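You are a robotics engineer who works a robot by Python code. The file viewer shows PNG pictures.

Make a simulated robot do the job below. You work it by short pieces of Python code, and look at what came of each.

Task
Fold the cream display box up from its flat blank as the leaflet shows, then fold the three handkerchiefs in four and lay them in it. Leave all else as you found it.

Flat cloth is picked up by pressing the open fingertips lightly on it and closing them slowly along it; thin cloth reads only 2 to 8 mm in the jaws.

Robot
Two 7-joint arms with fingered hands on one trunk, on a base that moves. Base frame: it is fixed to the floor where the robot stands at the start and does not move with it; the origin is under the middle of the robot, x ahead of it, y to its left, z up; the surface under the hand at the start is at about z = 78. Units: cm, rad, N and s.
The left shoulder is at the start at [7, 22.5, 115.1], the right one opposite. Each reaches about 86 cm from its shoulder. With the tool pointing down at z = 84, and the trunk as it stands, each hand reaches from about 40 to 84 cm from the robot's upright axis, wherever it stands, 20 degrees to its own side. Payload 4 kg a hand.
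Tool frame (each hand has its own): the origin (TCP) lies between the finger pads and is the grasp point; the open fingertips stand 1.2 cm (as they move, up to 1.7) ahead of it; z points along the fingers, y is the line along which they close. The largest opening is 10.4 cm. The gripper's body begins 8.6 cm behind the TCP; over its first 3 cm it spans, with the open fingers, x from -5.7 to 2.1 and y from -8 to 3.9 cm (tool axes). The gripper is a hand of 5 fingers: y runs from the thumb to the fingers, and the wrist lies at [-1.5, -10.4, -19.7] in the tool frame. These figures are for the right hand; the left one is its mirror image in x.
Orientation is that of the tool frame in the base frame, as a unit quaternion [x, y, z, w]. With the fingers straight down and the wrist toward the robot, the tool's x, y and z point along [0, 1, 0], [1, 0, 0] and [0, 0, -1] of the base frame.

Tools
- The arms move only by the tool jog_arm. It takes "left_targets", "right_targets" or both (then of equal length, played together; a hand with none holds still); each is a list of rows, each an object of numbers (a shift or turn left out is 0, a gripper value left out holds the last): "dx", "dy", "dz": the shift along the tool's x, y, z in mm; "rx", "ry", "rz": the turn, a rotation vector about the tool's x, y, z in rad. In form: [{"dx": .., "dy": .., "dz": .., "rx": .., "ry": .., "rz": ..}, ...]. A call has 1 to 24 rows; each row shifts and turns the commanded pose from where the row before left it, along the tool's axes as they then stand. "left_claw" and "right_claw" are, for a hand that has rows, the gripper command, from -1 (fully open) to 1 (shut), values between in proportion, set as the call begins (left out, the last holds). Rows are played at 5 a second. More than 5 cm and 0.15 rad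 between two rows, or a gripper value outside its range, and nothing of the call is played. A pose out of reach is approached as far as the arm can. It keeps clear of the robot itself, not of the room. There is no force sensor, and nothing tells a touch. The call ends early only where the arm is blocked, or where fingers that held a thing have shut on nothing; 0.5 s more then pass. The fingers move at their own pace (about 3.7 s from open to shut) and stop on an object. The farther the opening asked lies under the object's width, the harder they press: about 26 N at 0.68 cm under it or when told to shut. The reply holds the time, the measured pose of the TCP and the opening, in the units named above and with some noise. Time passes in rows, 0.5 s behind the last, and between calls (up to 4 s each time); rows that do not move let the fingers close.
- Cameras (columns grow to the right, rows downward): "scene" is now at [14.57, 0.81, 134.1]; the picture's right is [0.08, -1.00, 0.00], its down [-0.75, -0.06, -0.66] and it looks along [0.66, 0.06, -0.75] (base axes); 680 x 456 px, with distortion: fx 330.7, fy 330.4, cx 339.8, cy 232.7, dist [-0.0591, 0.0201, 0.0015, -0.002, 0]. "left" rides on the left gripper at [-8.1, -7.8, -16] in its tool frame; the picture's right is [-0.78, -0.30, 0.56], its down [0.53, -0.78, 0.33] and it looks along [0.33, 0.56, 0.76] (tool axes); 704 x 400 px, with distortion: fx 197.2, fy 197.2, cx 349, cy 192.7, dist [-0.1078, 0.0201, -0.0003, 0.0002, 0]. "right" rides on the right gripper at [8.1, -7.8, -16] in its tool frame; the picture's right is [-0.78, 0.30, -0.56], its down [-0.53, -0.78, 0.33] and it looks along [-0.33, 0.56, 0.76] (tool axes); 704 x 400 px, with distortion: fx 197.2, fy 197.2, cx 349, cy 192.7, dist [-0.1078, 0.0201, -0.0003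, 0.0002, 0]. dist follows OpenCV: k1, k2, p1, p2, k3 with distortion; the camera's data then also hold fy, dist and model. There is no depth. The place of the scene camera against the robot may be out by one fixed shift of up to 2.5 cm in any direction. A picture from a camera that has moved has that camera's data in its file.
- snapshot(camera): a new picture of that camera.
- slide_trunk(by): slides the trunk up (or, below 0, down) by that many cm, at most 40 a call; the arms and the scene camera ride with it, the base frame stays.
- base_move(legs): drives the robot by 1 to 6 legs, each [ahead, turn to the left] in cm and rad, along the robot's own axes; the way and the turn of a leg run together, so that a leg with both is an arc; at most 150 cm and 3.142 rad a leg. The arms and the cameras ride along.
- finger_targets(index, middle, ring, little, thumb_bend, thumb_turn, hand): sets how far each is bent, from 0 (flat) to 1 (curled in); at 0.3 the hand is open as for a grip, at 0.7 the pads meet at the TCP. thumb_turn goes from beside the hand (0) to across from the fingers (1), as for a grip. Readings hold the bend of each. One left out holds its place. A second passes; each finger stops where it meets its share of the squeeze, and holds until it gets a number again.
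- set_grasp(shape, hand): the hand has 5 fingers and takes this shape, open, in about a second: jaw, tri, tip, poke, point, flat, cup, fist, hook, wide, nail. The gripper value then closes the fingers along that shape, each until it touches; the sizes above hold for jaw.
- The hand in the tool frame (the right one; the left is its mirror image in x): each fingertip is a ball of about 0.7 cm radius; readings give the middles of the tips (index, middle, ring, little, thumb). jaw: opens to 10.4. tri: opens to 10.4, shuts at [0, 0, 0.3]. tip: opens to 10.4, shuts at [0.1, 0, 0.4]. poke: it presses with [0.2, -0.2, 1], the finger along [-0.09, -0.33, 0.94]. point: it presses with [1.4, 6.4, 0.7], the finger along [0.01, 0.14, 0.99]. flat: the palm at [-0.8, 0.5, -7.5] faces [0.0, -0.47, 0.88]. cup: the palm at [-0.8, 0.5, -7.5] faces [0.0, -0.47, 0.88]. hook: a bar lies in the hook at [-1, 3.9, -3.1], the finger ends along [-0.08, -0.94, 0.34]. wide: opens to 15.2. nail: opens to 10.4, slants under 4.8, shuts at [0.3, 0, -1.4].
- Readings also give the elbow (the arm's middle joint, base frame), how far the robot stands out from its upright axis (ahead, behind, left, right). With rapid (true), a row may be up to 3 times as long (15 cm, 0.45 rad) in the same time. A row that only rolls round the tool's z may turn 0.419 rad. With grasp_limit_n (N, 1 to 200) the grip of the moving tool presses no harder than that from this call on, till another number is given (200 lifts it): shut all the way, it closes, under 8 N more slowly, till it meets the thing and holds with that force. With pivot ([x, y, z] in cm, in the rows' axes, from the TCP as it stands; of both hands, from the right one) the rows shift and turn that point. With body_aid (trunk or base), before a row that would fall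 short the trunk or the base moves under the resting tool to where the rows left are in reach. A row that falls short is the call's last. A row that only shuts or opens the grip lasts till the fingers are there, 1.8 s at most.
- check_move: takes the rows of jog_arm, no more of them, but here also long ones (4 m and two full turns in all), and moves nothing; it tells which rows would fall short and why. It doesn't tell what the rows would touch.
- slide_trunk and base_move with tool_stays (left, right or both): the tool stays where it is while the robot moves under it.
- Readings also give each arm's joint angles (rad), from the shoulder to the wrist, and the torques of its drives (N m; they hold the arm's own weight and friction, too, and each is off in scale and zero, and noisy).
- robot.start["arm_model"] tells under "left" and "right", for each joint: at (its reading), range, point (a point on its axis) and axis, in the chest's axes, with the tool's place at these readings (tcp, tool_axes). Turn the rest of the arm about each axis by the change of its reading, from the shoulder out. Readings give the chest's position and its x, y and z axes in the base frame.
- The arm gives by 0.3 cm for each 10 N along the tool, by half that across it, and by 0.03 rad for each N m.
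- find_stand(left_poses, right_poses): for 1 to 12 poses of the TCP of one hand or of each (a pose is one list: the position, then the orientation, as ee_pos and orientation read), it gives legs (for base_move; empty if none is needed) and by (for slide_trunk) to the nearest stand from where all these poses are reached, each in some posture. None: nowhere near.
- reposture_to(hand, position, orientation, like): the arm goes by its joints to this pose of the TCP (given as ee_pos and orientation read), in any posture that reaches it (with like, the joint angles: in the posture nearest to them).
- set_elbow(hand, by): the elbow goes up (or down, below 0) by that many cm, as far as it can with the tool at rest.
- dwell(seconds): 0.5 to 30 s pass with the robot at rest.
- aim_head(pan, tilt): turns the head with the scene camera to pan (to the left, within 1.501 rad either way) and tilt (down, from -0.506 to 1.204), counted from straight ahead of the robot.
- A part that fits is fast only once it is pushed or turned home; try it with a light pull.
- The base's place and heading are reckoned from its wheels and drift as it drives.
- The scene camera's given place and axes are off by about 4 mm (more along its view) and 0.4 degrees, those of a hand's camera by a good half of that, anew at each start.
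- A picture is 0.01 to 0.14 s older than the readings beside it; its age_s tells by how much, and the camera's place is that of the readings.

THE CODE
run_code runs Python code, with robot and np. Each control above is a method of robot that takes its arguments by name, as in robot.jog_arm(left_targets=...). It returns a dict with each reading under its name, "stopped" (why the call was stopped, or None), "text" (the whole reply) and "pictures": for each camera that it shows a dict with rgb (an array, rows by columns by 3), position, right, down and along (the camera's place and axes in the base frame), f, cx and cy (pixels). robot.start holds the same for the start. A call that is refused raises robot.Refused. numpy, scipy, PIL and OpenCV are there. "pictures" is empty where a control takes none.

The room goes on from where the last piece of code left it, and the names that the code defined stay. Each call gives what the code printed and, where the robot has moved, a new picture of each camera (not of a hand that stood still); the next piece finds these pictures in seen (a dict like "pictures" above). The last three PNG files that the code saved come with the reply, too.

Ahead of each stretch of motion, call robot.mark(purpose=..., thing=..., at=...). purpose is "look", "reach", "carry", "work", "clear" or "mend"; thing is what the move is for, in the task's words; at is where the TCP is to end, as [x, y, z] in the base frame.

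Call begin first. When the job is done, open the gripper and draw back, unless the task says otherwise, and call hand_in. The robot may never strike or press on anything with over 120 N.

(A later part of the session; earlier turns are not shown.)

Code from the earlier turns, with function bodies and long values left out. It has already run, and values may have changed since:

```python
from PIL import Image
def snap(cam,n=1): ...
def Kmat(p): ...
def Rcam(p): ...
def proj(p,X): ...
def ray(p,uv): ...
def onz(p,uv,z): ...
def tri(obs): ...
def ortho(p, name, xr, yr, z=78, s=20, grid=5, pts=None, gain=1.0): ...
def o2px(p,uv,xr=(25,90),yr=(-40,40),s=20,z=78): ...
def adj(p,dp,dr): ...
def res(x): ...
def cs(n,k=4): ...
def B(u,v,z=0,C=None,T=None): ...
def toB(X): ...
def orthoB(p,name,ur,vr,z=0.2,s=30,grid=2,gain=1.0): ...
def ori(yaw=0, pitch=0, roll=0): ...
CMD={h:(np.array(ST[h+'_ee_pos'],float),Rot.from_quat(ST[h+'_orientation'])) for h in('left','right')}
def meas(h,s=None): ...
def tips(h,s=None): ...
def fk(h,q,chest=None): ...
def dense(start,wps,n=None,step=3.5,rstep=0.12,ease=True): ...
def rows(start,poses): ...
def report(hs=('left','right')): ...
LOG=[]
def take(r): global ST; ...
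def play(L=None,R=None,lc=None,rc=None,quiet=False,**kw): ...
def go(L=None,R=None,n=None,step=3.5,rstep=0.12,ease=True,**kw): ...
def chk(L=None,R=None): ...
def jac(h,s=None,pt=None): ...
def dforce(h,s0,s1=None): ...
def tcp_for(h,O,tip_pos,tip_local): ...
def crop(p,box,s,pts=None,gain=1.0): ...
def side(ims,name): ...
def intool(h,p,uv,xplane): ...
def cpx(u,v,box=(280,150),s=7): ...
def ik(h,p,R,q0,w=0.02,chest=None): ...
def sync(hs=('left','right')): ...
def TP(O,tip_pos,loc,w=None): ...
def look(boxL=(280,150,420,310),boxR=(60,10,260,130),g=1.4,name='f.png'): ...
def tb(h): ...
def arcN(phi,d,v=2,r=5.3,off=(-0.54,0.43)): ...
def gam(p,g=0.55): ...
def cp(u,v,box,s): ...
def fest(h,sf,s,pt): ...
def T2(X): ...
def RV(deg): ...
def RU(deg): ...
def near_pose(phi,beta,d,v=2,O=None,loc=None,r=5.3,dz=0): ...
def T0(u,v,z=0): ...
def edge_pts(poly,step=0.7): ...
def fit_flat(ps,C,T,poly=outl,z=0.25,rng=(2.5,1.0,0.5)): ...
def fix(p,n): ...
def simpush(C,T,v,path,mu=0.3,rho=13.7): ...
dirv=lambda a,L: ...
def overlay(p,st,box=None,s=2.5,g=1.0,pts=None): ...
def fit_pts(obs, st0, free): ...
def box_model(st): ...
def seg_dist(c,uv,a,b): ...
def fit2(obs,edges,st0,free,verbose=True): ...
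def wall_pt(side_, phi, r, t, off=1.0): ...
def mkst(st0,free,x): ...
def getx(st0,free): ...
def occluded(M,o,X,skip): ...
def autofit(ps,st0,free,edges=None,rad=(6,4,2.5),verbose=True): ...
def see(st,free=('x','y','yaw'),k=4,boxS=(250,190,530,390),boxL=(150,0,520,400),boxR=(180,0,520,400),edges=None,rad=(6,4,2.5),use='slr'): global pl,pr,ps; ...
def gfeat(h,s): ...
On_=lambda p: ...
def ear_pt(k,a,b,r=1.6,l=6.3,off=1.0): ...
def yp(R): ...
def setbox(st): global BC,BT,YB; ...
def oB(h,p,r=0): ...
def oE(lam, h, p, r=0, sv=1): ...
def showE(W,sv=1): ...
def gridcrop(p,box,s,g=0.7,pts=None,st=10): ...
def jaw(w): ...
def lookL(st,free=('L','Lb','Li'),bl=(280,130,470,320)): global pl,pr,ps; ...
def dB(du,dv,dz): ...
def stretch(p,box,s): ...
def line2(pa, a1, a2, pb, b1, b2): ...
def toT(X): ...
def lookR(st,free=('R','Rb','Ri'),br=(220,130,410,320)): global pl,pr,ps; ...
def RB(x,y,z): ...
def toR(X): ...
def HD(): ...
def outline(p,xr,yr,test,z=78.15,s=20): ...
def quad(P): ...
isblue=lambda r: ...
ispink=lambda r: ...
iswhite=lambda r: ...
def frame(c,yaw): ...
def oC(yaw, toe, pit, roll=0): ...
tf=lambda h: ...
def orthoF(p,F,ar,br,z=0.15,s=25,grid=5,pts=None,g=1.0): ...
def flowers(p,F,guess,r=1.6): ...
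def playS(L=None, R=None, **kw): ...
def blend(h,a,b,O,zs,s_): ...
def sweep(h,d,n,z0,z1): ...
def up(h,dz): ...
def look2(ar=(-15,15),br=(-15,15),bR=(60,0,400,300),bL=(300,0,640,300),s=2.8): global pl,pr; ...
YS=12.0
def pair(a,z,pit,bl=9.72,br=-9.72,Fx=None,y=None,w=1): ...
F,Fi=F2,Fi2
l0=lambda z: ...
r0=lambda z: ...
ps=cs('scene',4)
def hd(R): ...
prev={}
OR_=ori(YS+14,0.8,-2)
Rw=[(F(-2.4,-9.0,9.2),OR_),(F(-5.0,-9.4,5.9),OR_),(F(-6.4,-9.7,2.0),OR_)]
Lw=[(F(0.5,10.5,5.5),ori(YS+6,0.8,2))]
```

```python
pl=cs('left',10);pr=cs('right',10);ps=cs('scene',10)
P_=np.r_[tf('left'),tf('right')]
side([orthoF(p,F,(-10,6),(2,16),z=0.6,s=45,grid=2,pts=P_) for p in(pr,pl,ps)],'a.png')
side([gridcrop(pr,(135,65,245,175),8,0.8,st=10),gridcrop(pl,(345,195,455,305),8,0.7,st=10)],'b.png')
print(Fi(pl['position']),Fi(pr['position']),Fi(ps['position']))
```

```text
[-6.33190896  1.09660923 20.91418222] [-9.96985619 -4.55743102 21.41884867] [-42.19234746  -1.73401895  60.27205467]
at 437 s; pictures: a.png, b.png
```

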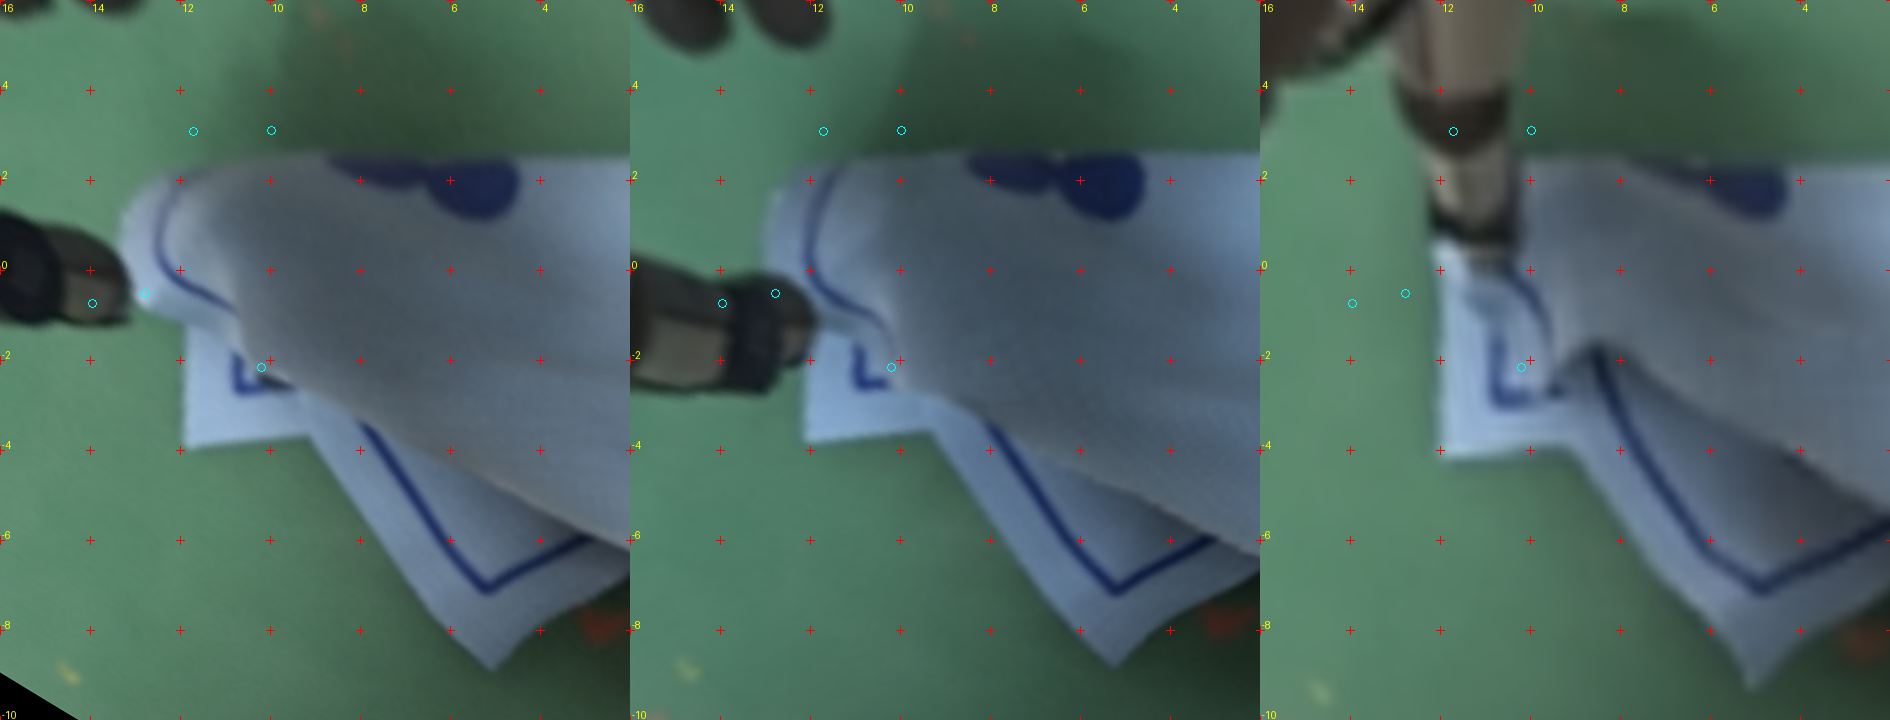

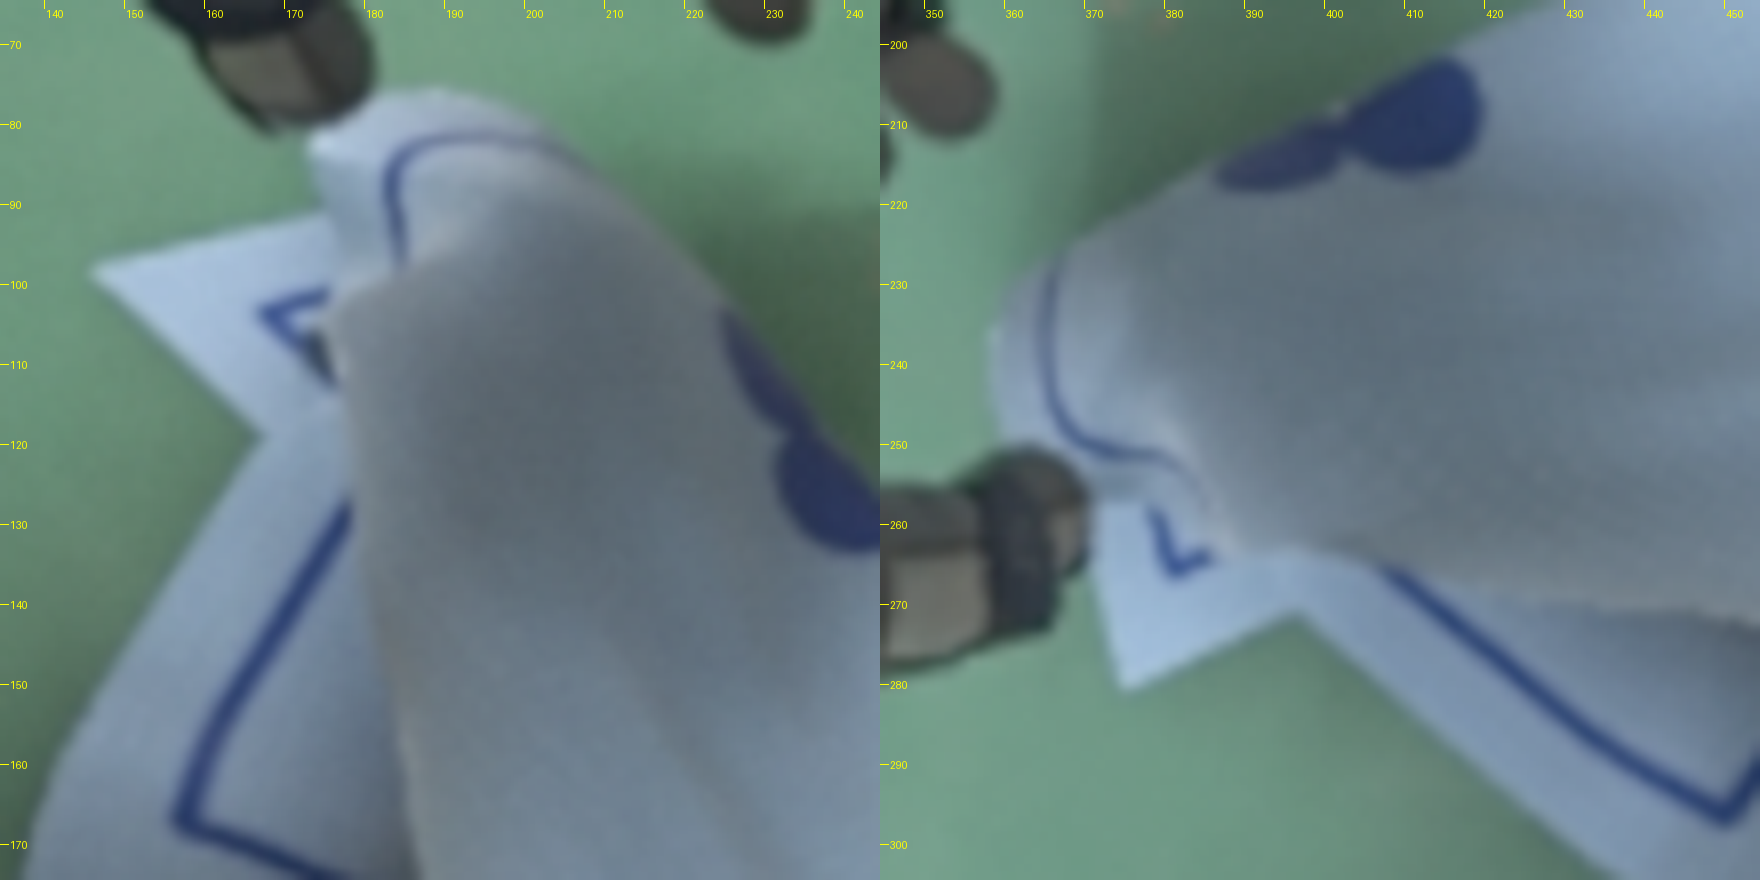

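```python
OL_=ori(YS-10,28,0); OR_=ori(YS+12,0.8,-2)
th=np.array([0,-2.2,0.3])
Lw=[TP(ori(YS-4,18,0),F(-6.2,9.3,4.0),th),TP(OL_,F(-5.6,8.8,1.9),th),TP(OL_,F(-4.7,8.6,1.35),th)]
Rw=[(F(-2.8,-9.6,3.4),OR_),(F(-3.0,-9.5,1.1),OR_)]
print(chk(L=Lw,R=Rw)['text'][:300])
robot.mark(purpose='mend',thing='blue handkerchief',at=list(Lw[-1][0]))
go(L=Lw,R=Rw,n=9,lc=1-3.0/5.2)
print(tf('left'),tf('right'))
pl=cs('left',6);pr=cs('right',6)
side([gridcrop(pr,(60,60,400,330),2.8,0.8,st=20),gridcrop(pl,(300,100,640,370),2.8,0.7,st=20)],'b.png')
```

```text
every row is in reach
left fingertips at the last pose, as now bent (base frame): [[41.8, 50.6, 81.6], [41.8, 52.3, 81.6], [36.0, 53.8, 85.3], [35.5, 55.0, 85.8], [37.0, 51.3, 79.2]]
right fingertips at the last pose, as now bent (base frame): [[45.0, 35.8, 78.9], [45.6, 34.1, 78.9], [43.1, 31.5, 84
left pos [39.22 51.42 80.68] err [-0.03  0.09  0.03] rot err [-0.     0.003  0.   ] w 2.92 tri bend [0.59, 0.59, 0.95, 0.96, 0.59, 1.0]
   q [0.286, 0.616, -0.955, 1.955, -0.4, -0.915, 1.162] tq [9.01, 2.81, 5.35, 6.57, -0.6, 0.51, 0.13] elbow [-2.1, 73.3, 94.1]
right pos [42.87 33.93 79.32] err [-0.01  0.01  0.22] rot err [ 0.002 -0.003  0.003] w 3.86 tri bend [0.55, 0.55, 0.95, 0.96, 0.56, 1.0]
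   q [0.485, 0.426, -0.89, 1.822, 0.19, -1.297, 0.726] tq [14.21, 1.93, 3.89, 4.75, -0.63, 0.62, -0.25] elbow [19.6, 1.3, 94.0]
[[-1.05  7.03  3.34]
 [-0.66  8.96  3.39]
 [-5.65 11.39  7.23]
 [-5.84 12.59  7.82]
 [-4.78  8.77  1.45]] [[ -0.51  -7.97   0.98]
 [ -0.33  -9.79   0.99]
 [ -3.28 -11.96   6.84]
 [ -3.18 -12.93   7.6 ]
 [ -5.66  -9.95   0.92]]
at 439 s; pictures: scene, right, left, b.png
```

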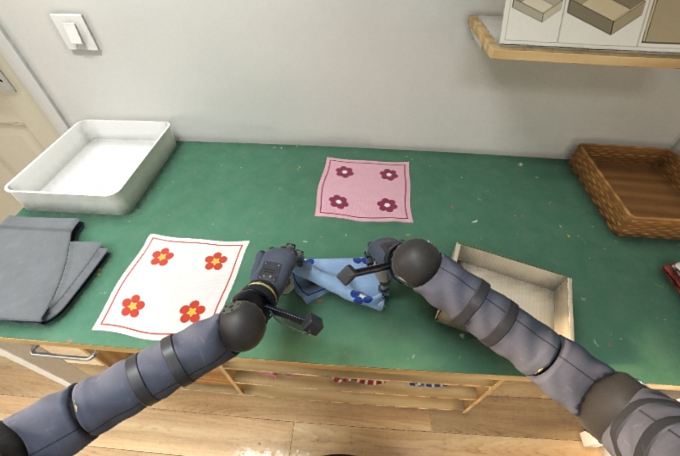

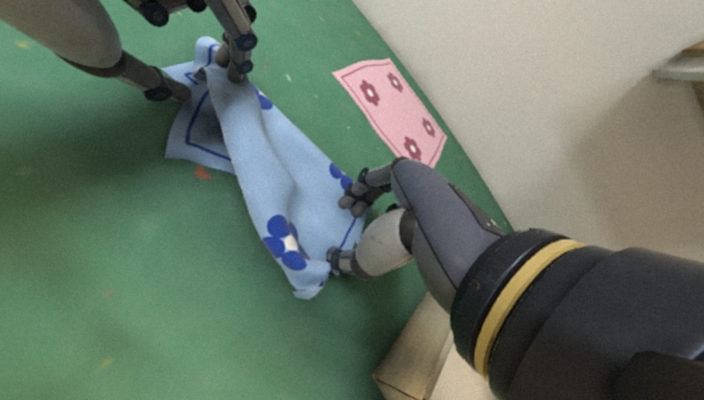

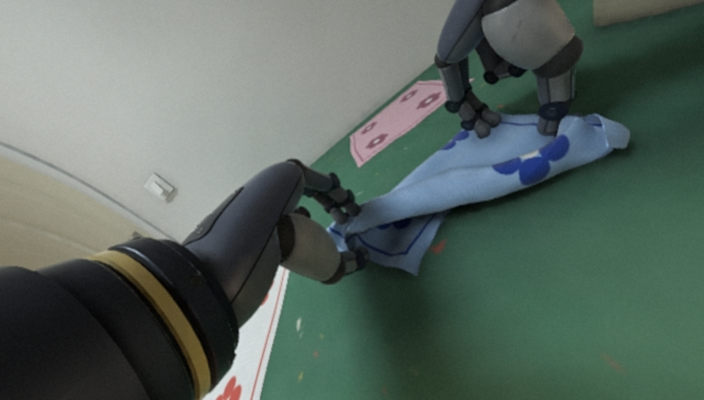

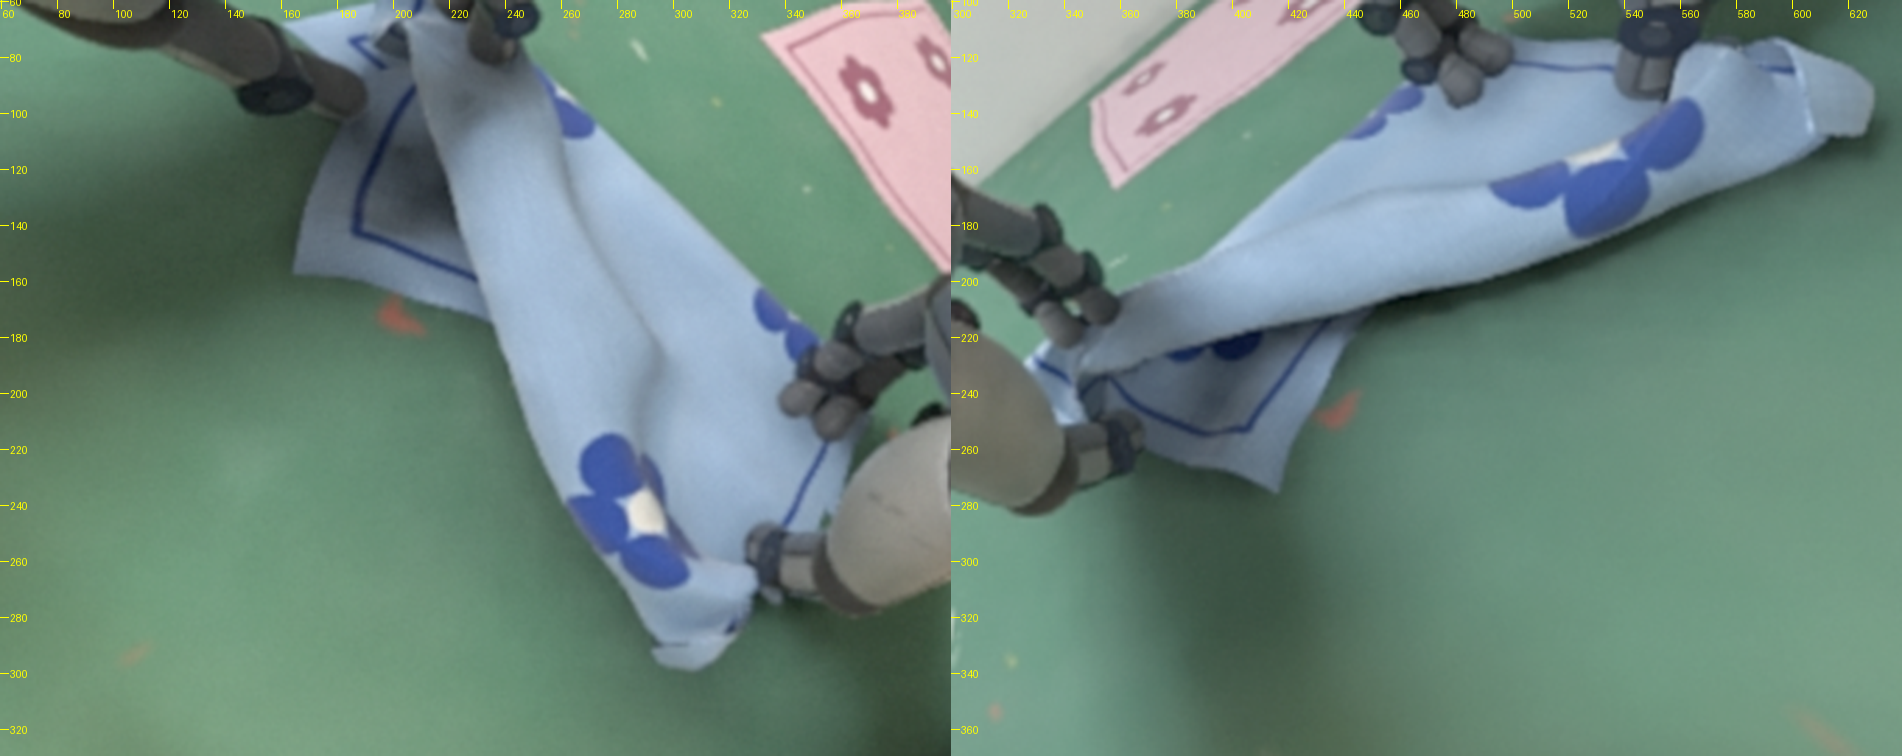

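```python
robot.mark(purpose='mend',thing='blue handkerchief',at=list(F(-2,8.3,2)))
endL=TP(OL_,F(-2.3,8.3,1.3),np.array([0,-0.9,0.3]))
p0=CMD['left'][0]
Lr=[(p0+(endL[0]-p0)*min(1,(i+1)/6),OL_) for i in range(8)]
playS(L=Lr,R=sweep('right',-0.5,8,1.05,1.05),lc=1,rc=1)
print(tf('left'),tf('right'))
go(L=[(F(-1.3,8.8,5.0),ori(YS-9,15,0))],R=[(F(-2.8,-9.6,4.5),ori(YS+10,0,0))],n=4)
print(tf('left'),tf('right'))
pl=cs('left',6);pr=cs('right',6)
side([gridcrop(pr,(60,60,400,330),2.8,0.8,st=20),gridcrop(pl,(300,100,640,370),2.8,0.7,st=20)],'b.png')
```

```text
left pos [40.39 51.54 80.02] err [-0.13  0.04  0.03] rot err [-0.     0.003  0.   ] w 0.0 tri bend [0.69, 0.7, 0.96, 0.97, 0.7, 1.0]
   q [0.304, 0.595, -0.953, 1.902, -0.394, -0.885, 1.162] tq [8.81, 3.41, 5.02, 6.47, -0.63, 0.46, 0.11] elbow [-1.4, 72.8, 93.9]
right pos [42.54 33.72 79.35] err [0.12 0.01 0.3 ] rot err [ 0.003 -0.005  0.003] w 0.0 tri bend [0.7, 0.71, 0.95, 0.96, 0.7, 1.0]
   q [0.476, 0.433, -0.89, 1.836, 0.185, -1.3, 0.731] tq [12.48, 1.85, 3.01, 3.9, -0.35, 0.46, -0.18] elbow [19.4, 1.0, 93.9]
[[-1.34  7.31  1.81]
 [-1.    8.92  1.91]
 [-4.52 11.29  6.73]
 [-4.73 12.38  7.18]
 [-2.25  8.45  1.32]] [[ -3.38  -8.63   0.87]
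 [ -2.92 -10.42   0.88]
 [ -3.66 -12.1    6.87]
 [ -3.57 -13.06   7.63]
 [ -4.25  -9.84   0.93]]
left pos [40.66 52.18 83.04] err [-0.08  0.01  0.04] rot err [ 0.002  0.001 -0.001] w 0.0 tri bend [0.7, 0.7, 1.0, 1.0, 0.7, 1.0]
   q [0.482, 0.604, -0.948, 1.962, 0.033, -1.136, 0.956] tq [10.6, 3.09, 5.73, 5.56, -0.65, 0.69, 0.15] elbow [2.9, 74.0, 96.2]
right pos [43.12 33.85 82.61] err [ 0.02 -0.01  0.11] rot err [-0.001 -0.004 -0.004] w 0.0 tri bend [0.7, 0.72, 1.0, 1.0, 0.7, 1.0]
   q [0.518, 0.419, -0.843, 1.874, 0.243, -1.396, 0.738] tq [15.43, 1.51, 4.25, 4.95, -0.76, 0.65, -0.17] elbow [20.5, 1.7, 94.5]
[[-1.24  7.83  4.65]
 [-0.68  9.6   4.74]
 [-3.07 11.6  11.36]
 [-3.13 12.86 11.6 ]
 [-1.9   8.94  4.47]] [[ -2.88  -8.69   4.18]
 [ -2.45 -10.57   4.31]
 [ -2.97 -12.21  10.95]
 [ -2.82 -13.31  11.59]
 [ -2.86  -9.55   4.55]]
at 442 s; pictures: scene, right, left, b.png
```

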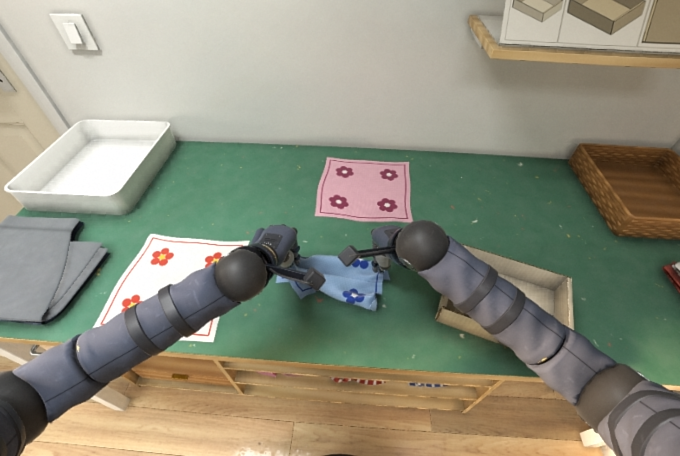

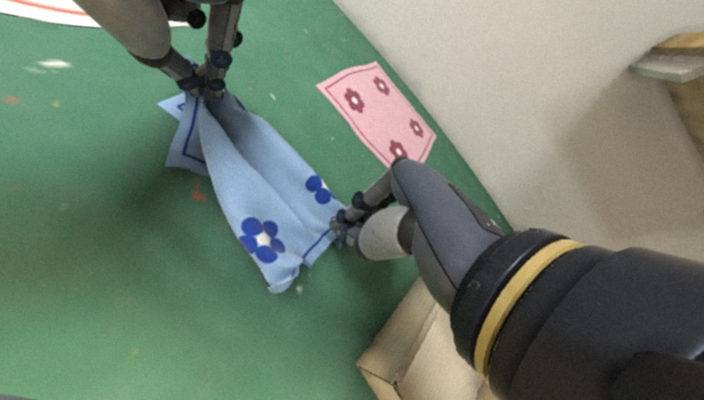

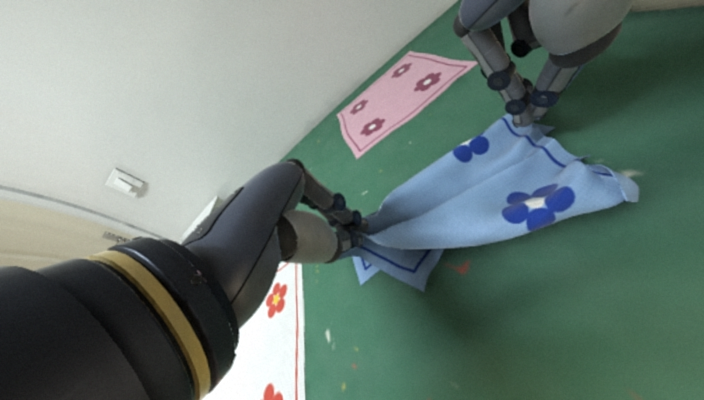

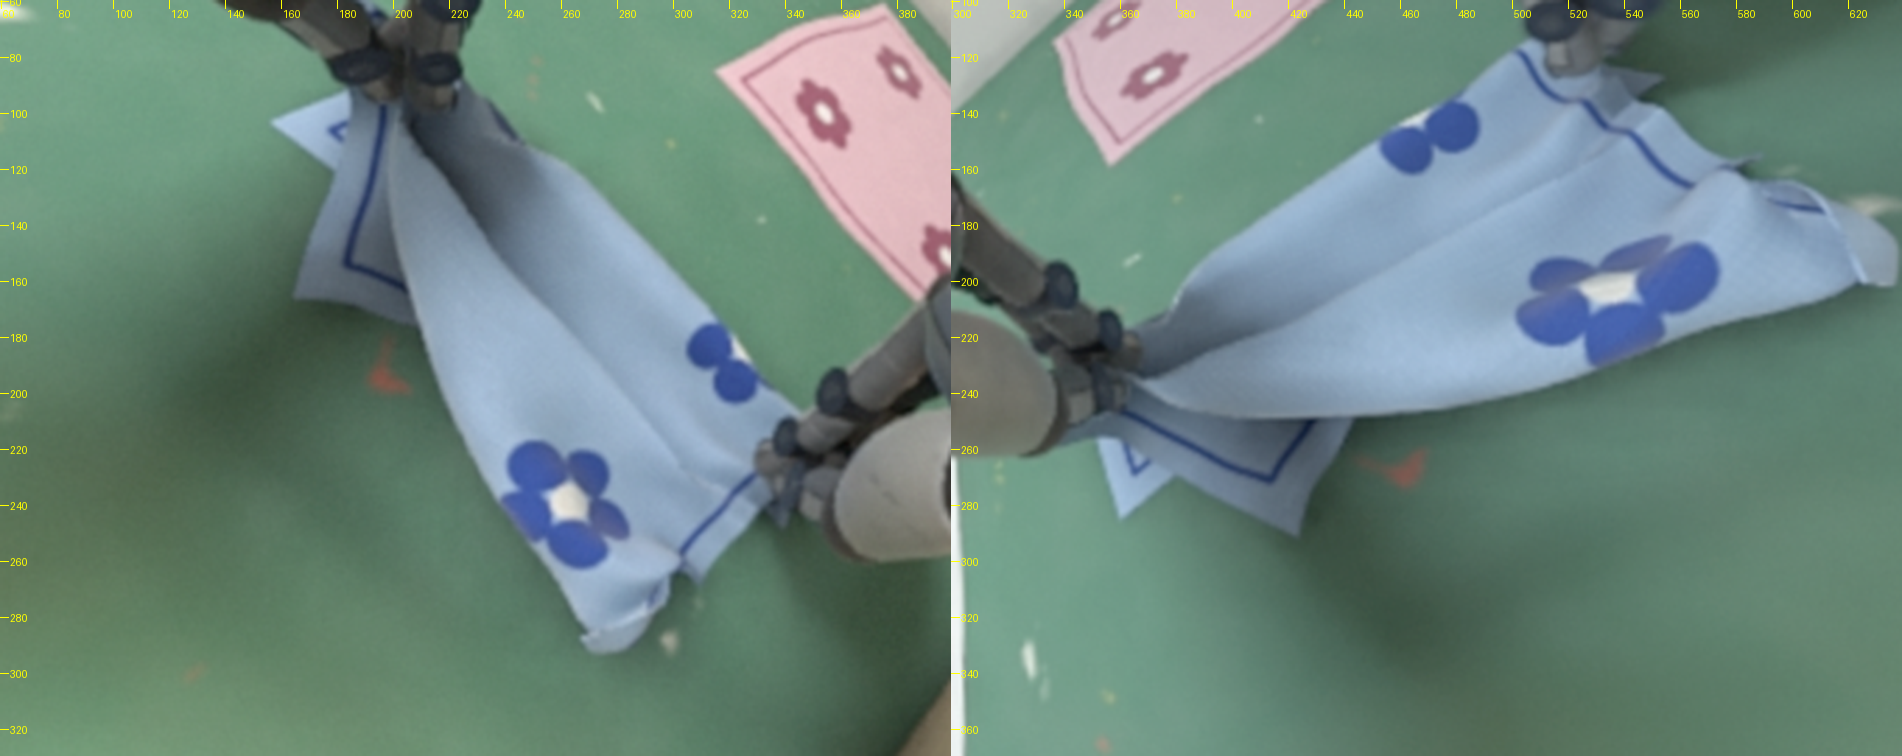

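```python
pl=cs('left',10);pr=cs('right',10);ps=cs('scene',10)
P_=np.r_[tf('left'),tf('right')]
side([orthoF(p,F,(-14,6),(-15,-1),z=0.4,s=42,grid=2,pts=P_) for p in(pr,pl,ps)],'a.png')
side([gridcrop(pr,(240,180,360,300),7.5,0.9,st=10),gridcrop(pl,(490,100,650,220),6.3,0.8,st=10)],'b.png')
print(Fi(pl['position']),Fi(pr['position']),Fi(ps['position']))
```

```text
[-13.87971904   2.53887398  18.28025893] [-12.07688655  -3.0195348   20.75326609] [-42.19234746  -1.73401895  60.22205467]
at 442 s; pictures: a.png, b.png
```

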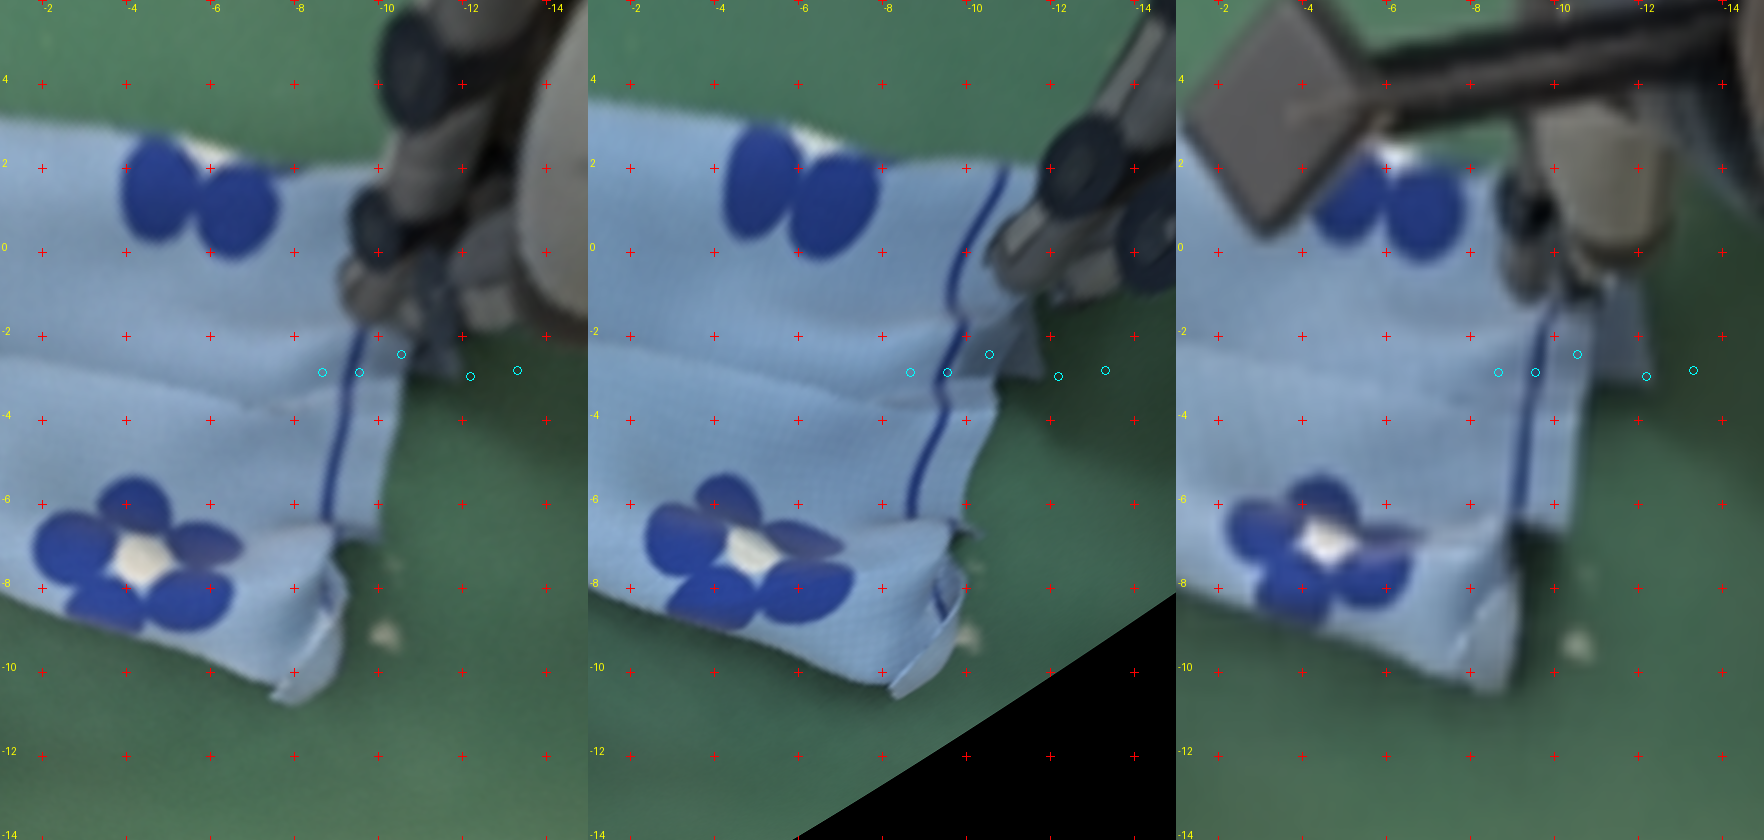

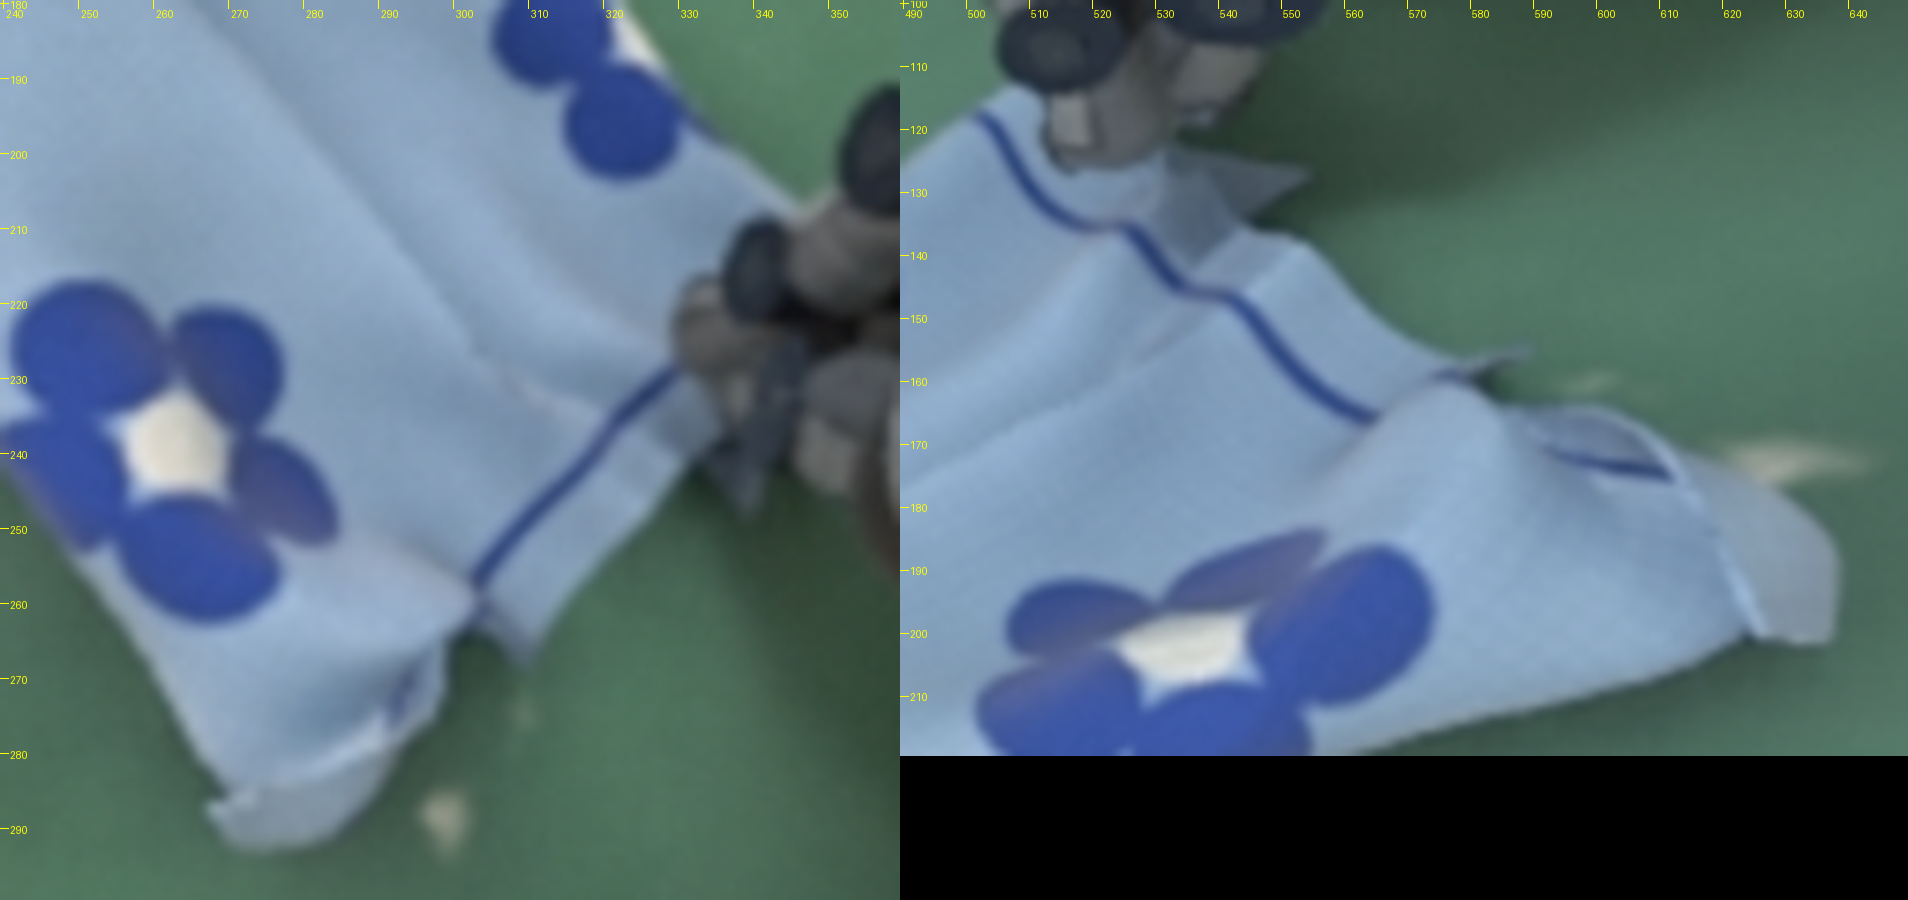

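```python
robot.mark(purpose='mend',thing='blue handkerchief',at=list(F(-3.6,-7.9,1.05)))
OR_=ori(YS+10,0.8,-2)
go(R=[(F(-3.3,-8.4,3.8),OR_),(F(-3.6,-7.9,2.9),OR_)],n=5,rc=1-4.1/5.2,quiet=True)
go(R=[(F(-3.6,-7.9,1.1),OR_)],n=3)
print(tf('right'))
playS(R=sweep('right',0.5,8,1.08,1.08),rc=1)
print(tf('right'))
pl=cs('left',6);pr=cs('right',6)
side([gridcrop(pr,(240,140,400,300),5.5,0.9,st=10),gridcrop(pl,(440,90,640,250),5,0.8,st=10)],'b.png')
```

```text
right pos [42.01 35.36 79.34] err [0.05 0.   0.24] rot err [ 0.003 -0.006 -0.002] w 4.02 tri bend [0.54, 0.54, 0.95, 0.96, 0.55, 1.0]
   q [0.487, 0.382, -0.92, 1.819, 0.133, -1.344, 0.791] tq [13.76, 0.85, 3.56, 4.51, -0.56, 0.46, -0.23] elbow [19.6, 2.7, 93.6]
[[ -1.01  -6.64   1.  ]
 [ -0.69  -8.2    1.01]
 [ -3.98 -10.29   6.86]
 [ -3.82 -11.38   7.64]
 [ -6.4   -8.41   0.99]]
right pos [42.29 35.5  79.36] err [-0.13 -0.04  0.28] rot err [ 0.001 -0.002 -0.002] w 0.0 tri bend [0.7, 0.71, 1.0, 1.0, 0.7, 1.0]
   q [0.496, 0.375, -0.918, 1.805, 0.138, -1.342, 0.784] tq [14.63, 1.13, 3.91, 3.71, -0.82, 0.59, -0.2] elbow [19.8, 2.9, 93.6]
[[ -3.26  -6.95   0.9 ]
 [ -2.77  -8.6    0.83]
 [ -3.48 -10.11   7.92]
 [ -3.29 -11.32   8.6 ]
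 [ -4.43  -8.2    0.94]]
at 449 s; pictures: scene, right, b.png
```

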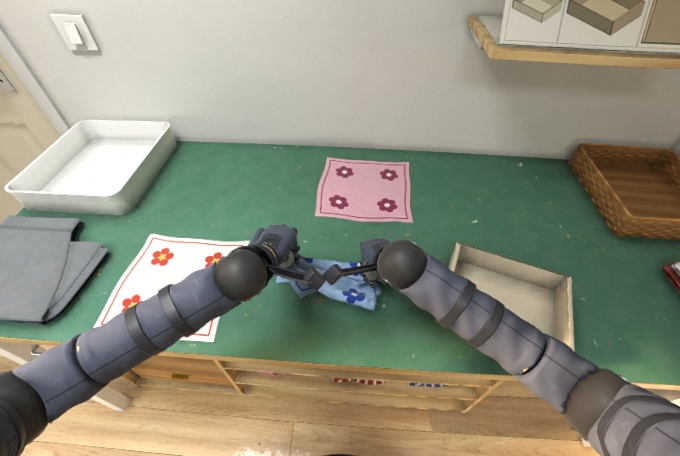

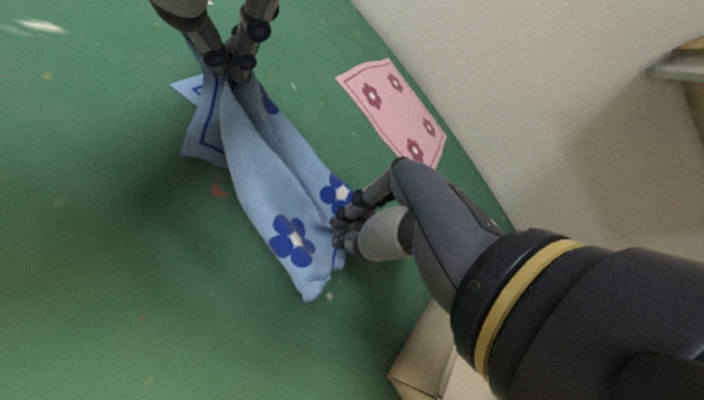

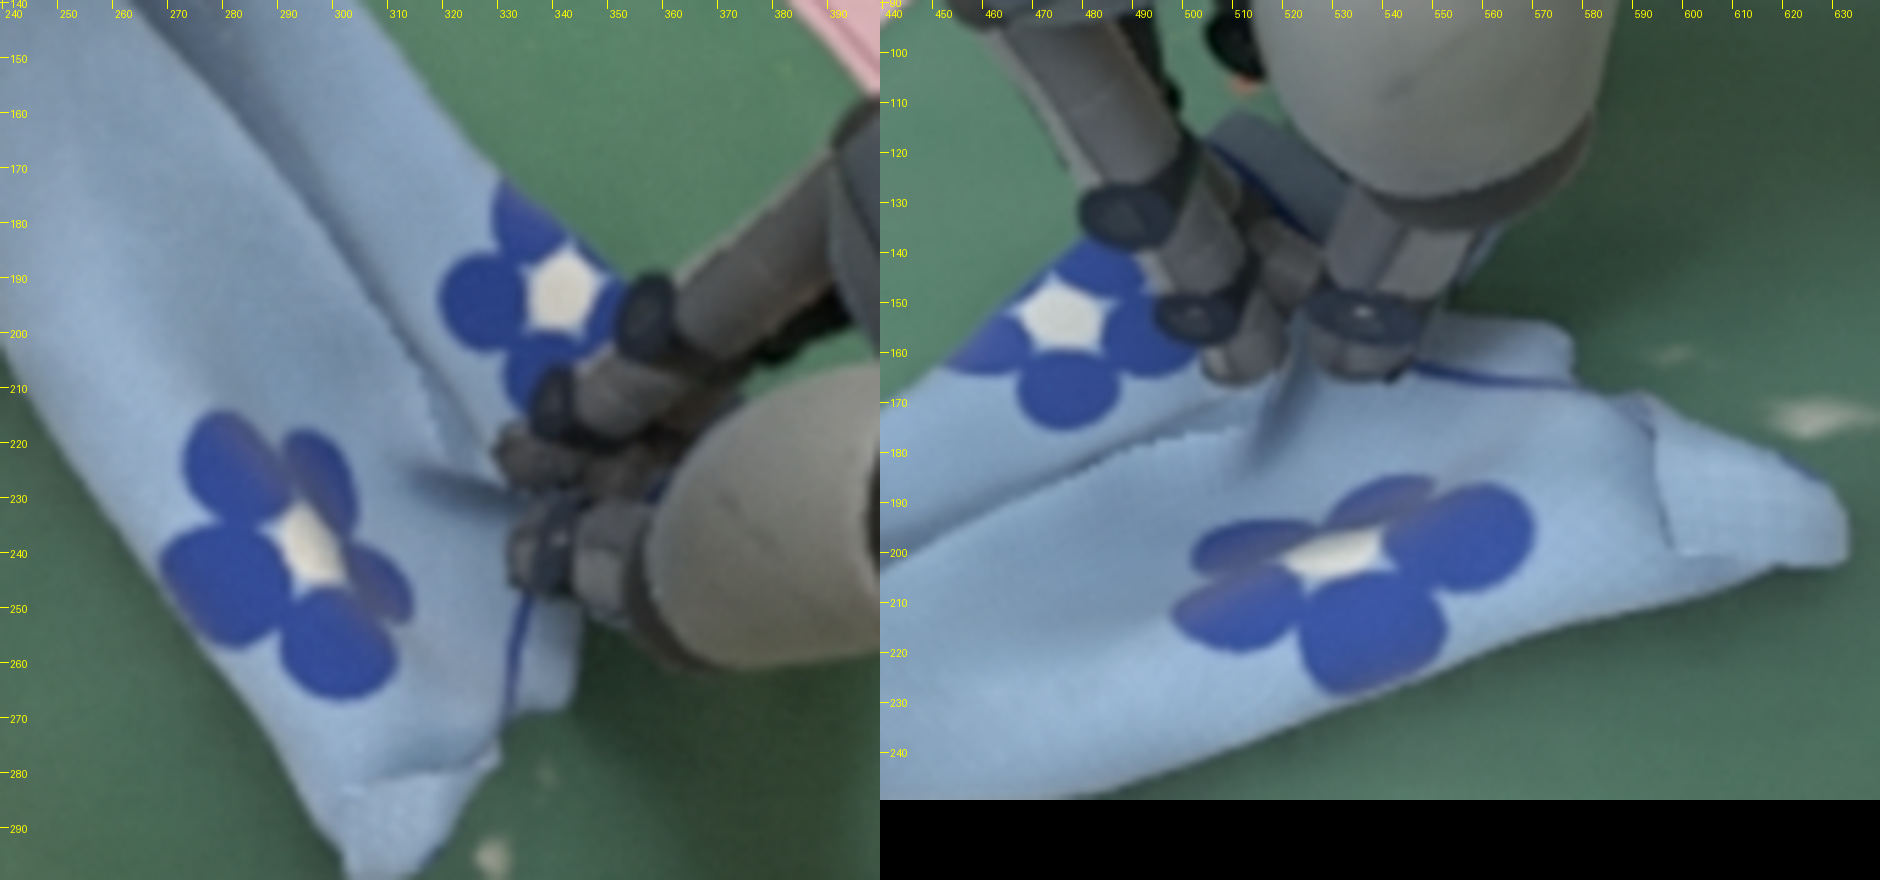

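```python
robot.mark(purpose='mend',thing='blue handkerchief',at=list(F(-3,-8.5,4.6)))
go(R=[(F(-3.1,-8.0,2.5),OR_),(F(-2.6,-8.6,4.6),ori(YS+11,0,0))],n=4)
print(tf('right'))
pl=cs('left',6);pr=cs('right',6)
side([gridcrop(pr,(200,100,400,300),4.4,0.9,st=10),gridcrop(pl,(400,60,640,260),4.2,0.8,st=10)],'b.png')
```

```text
right pos [43.11 34.85 82.76] err [ 0.03 -0.03  0.16] rot err [-0.001 -0.004  0.   ] w 0.0 tri bend [0.7, 0.71, 1.0, 1.0, 0.7, 1.0]
   q [0.538, 0.403, -0.862, 1.859, 0.25, -1.391, 0.735] tq [14.98, 1.83, 4.46, 4.38, -0.73, 0.4, -0.32] elbow [21.0, 2.3, 94.7]
[[ -2.62  -7.75   4.33]
 [ -2.1   -9.38   4.2 ]
 [ -2.58 -11.14  11.48]
 [ -2.42 -12.34  11.9 ]
 [ -3.77  -9.02   4.35]]
at 450 s; pictures: scene, right, b.png
```

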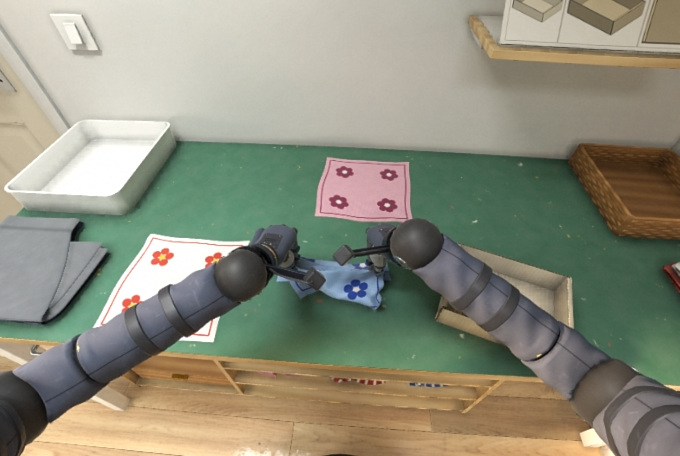

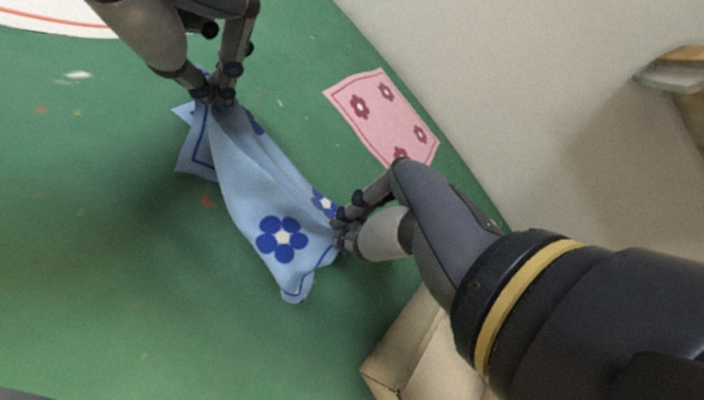

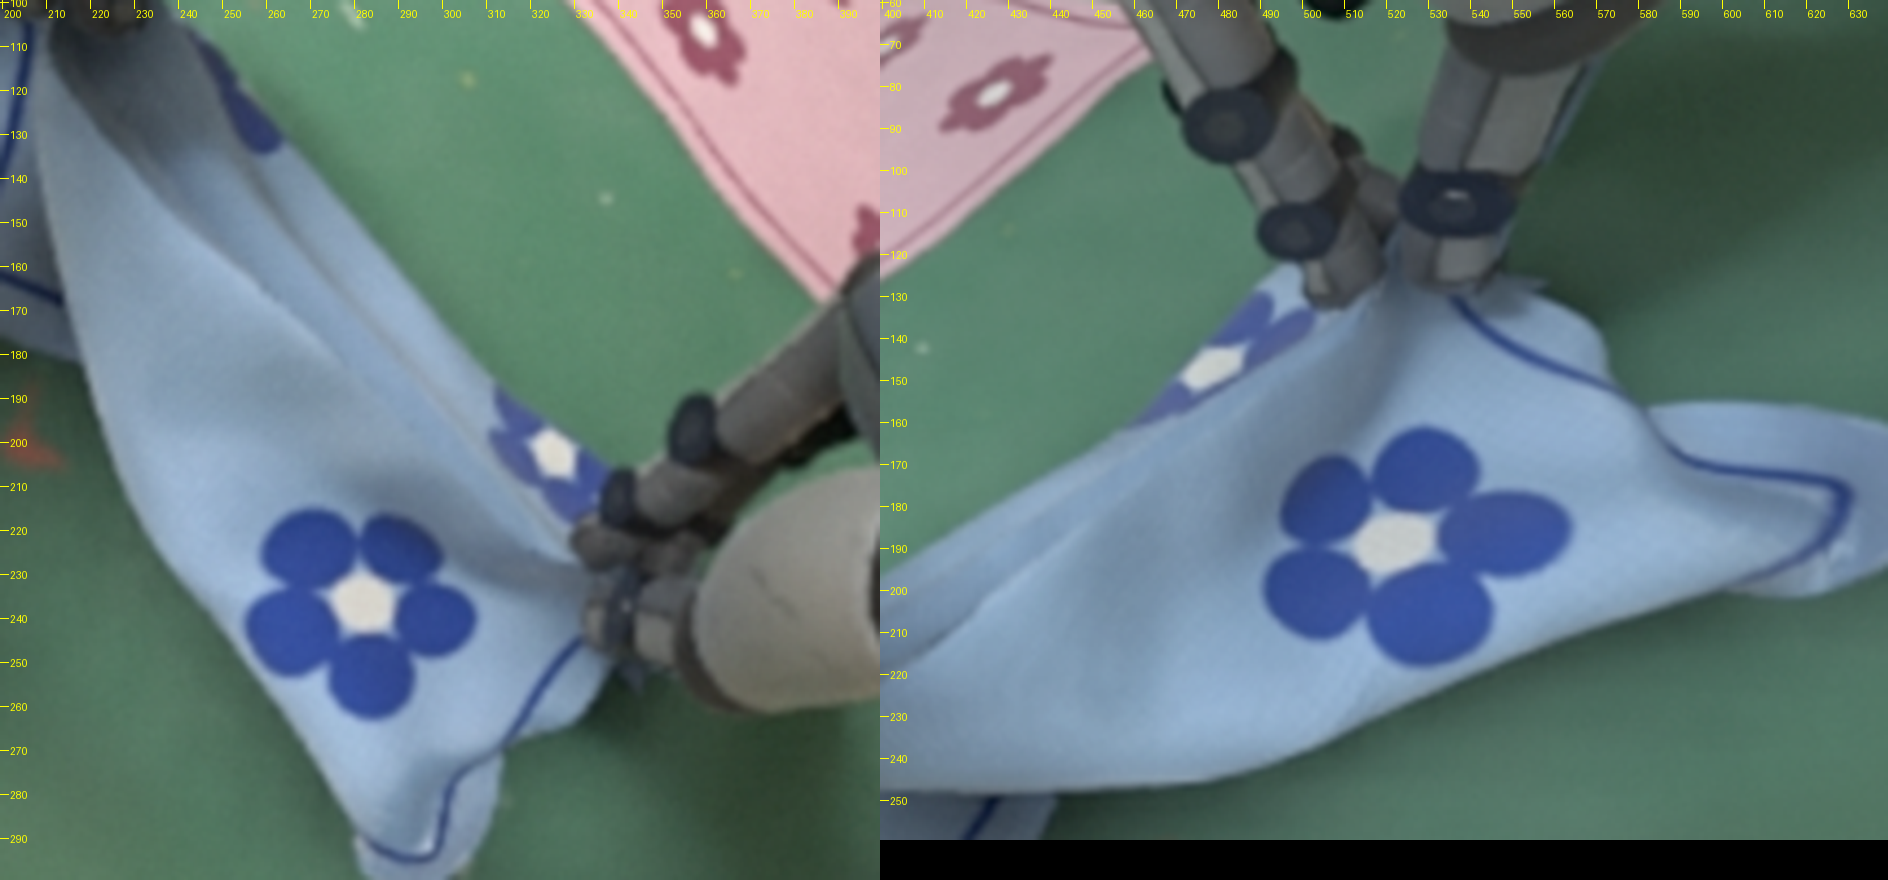

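```python
robot.mark(purpose='mend',thing='blue handkerchief',at=list(F(-5,-9.4,14)))
go(L=[(F(-2.6,9.3,9.5),oC(YS,-8,5)),(F(-5,9.4,14),oC(YS,-8,0))],R=[(F(-3.0,-9.3,9.5),oC(YS,10,0)),(F(-5,-9.4,14),oC(YS,10,0))],n=7)
pl=cs('left',6);pr=cs('right',6);ps=cs('scene',6)
side([gridcrop(pr,(100,40,400,330),3,0.9,st=20),gridcrop(pl,(310,40,610,330),3,0.8,st=20)],'b.png')
gridcrop(ps,(250,200,430,330),7,0.9,st=10).save('a.png')
```

```text
left pos [36.94 51.81 92.14] err [-0.05 -0.18  0.14] rot err [-0.     0.003 -0.005] w 0.0 tri bend [0.69, 0.7, 1.0, 1.0, 0.7, 1.0]
   q [0.7, 0.583, -0.855, 2.119, 0.469, -1.616, 0.869] tq [12.27, 4.25, 6.24, 3.02, -0.9, -0.41, -0.13] elbow [8.1, 74.6, 99.8]
right pos [40.81 33.65 92.17] err [-0.09  0.05  0.17] rot err [ 0.004 -0.005  0.   ] w 0.0 tri bend [0.7, 0.71, 1.0, 1.0, 0.7, 1.0]
   q [0.628, 0.405, -0.782, 2.082, 0.347, -1.686, 0.754] tq [16.08, 3.28, 5.3, 2.74, -1.21, -0.07, -0.42] elbow [23.3, 2.6, 96.5]
at 452 s; pictures: scene, right, left, b.png, a.png
```

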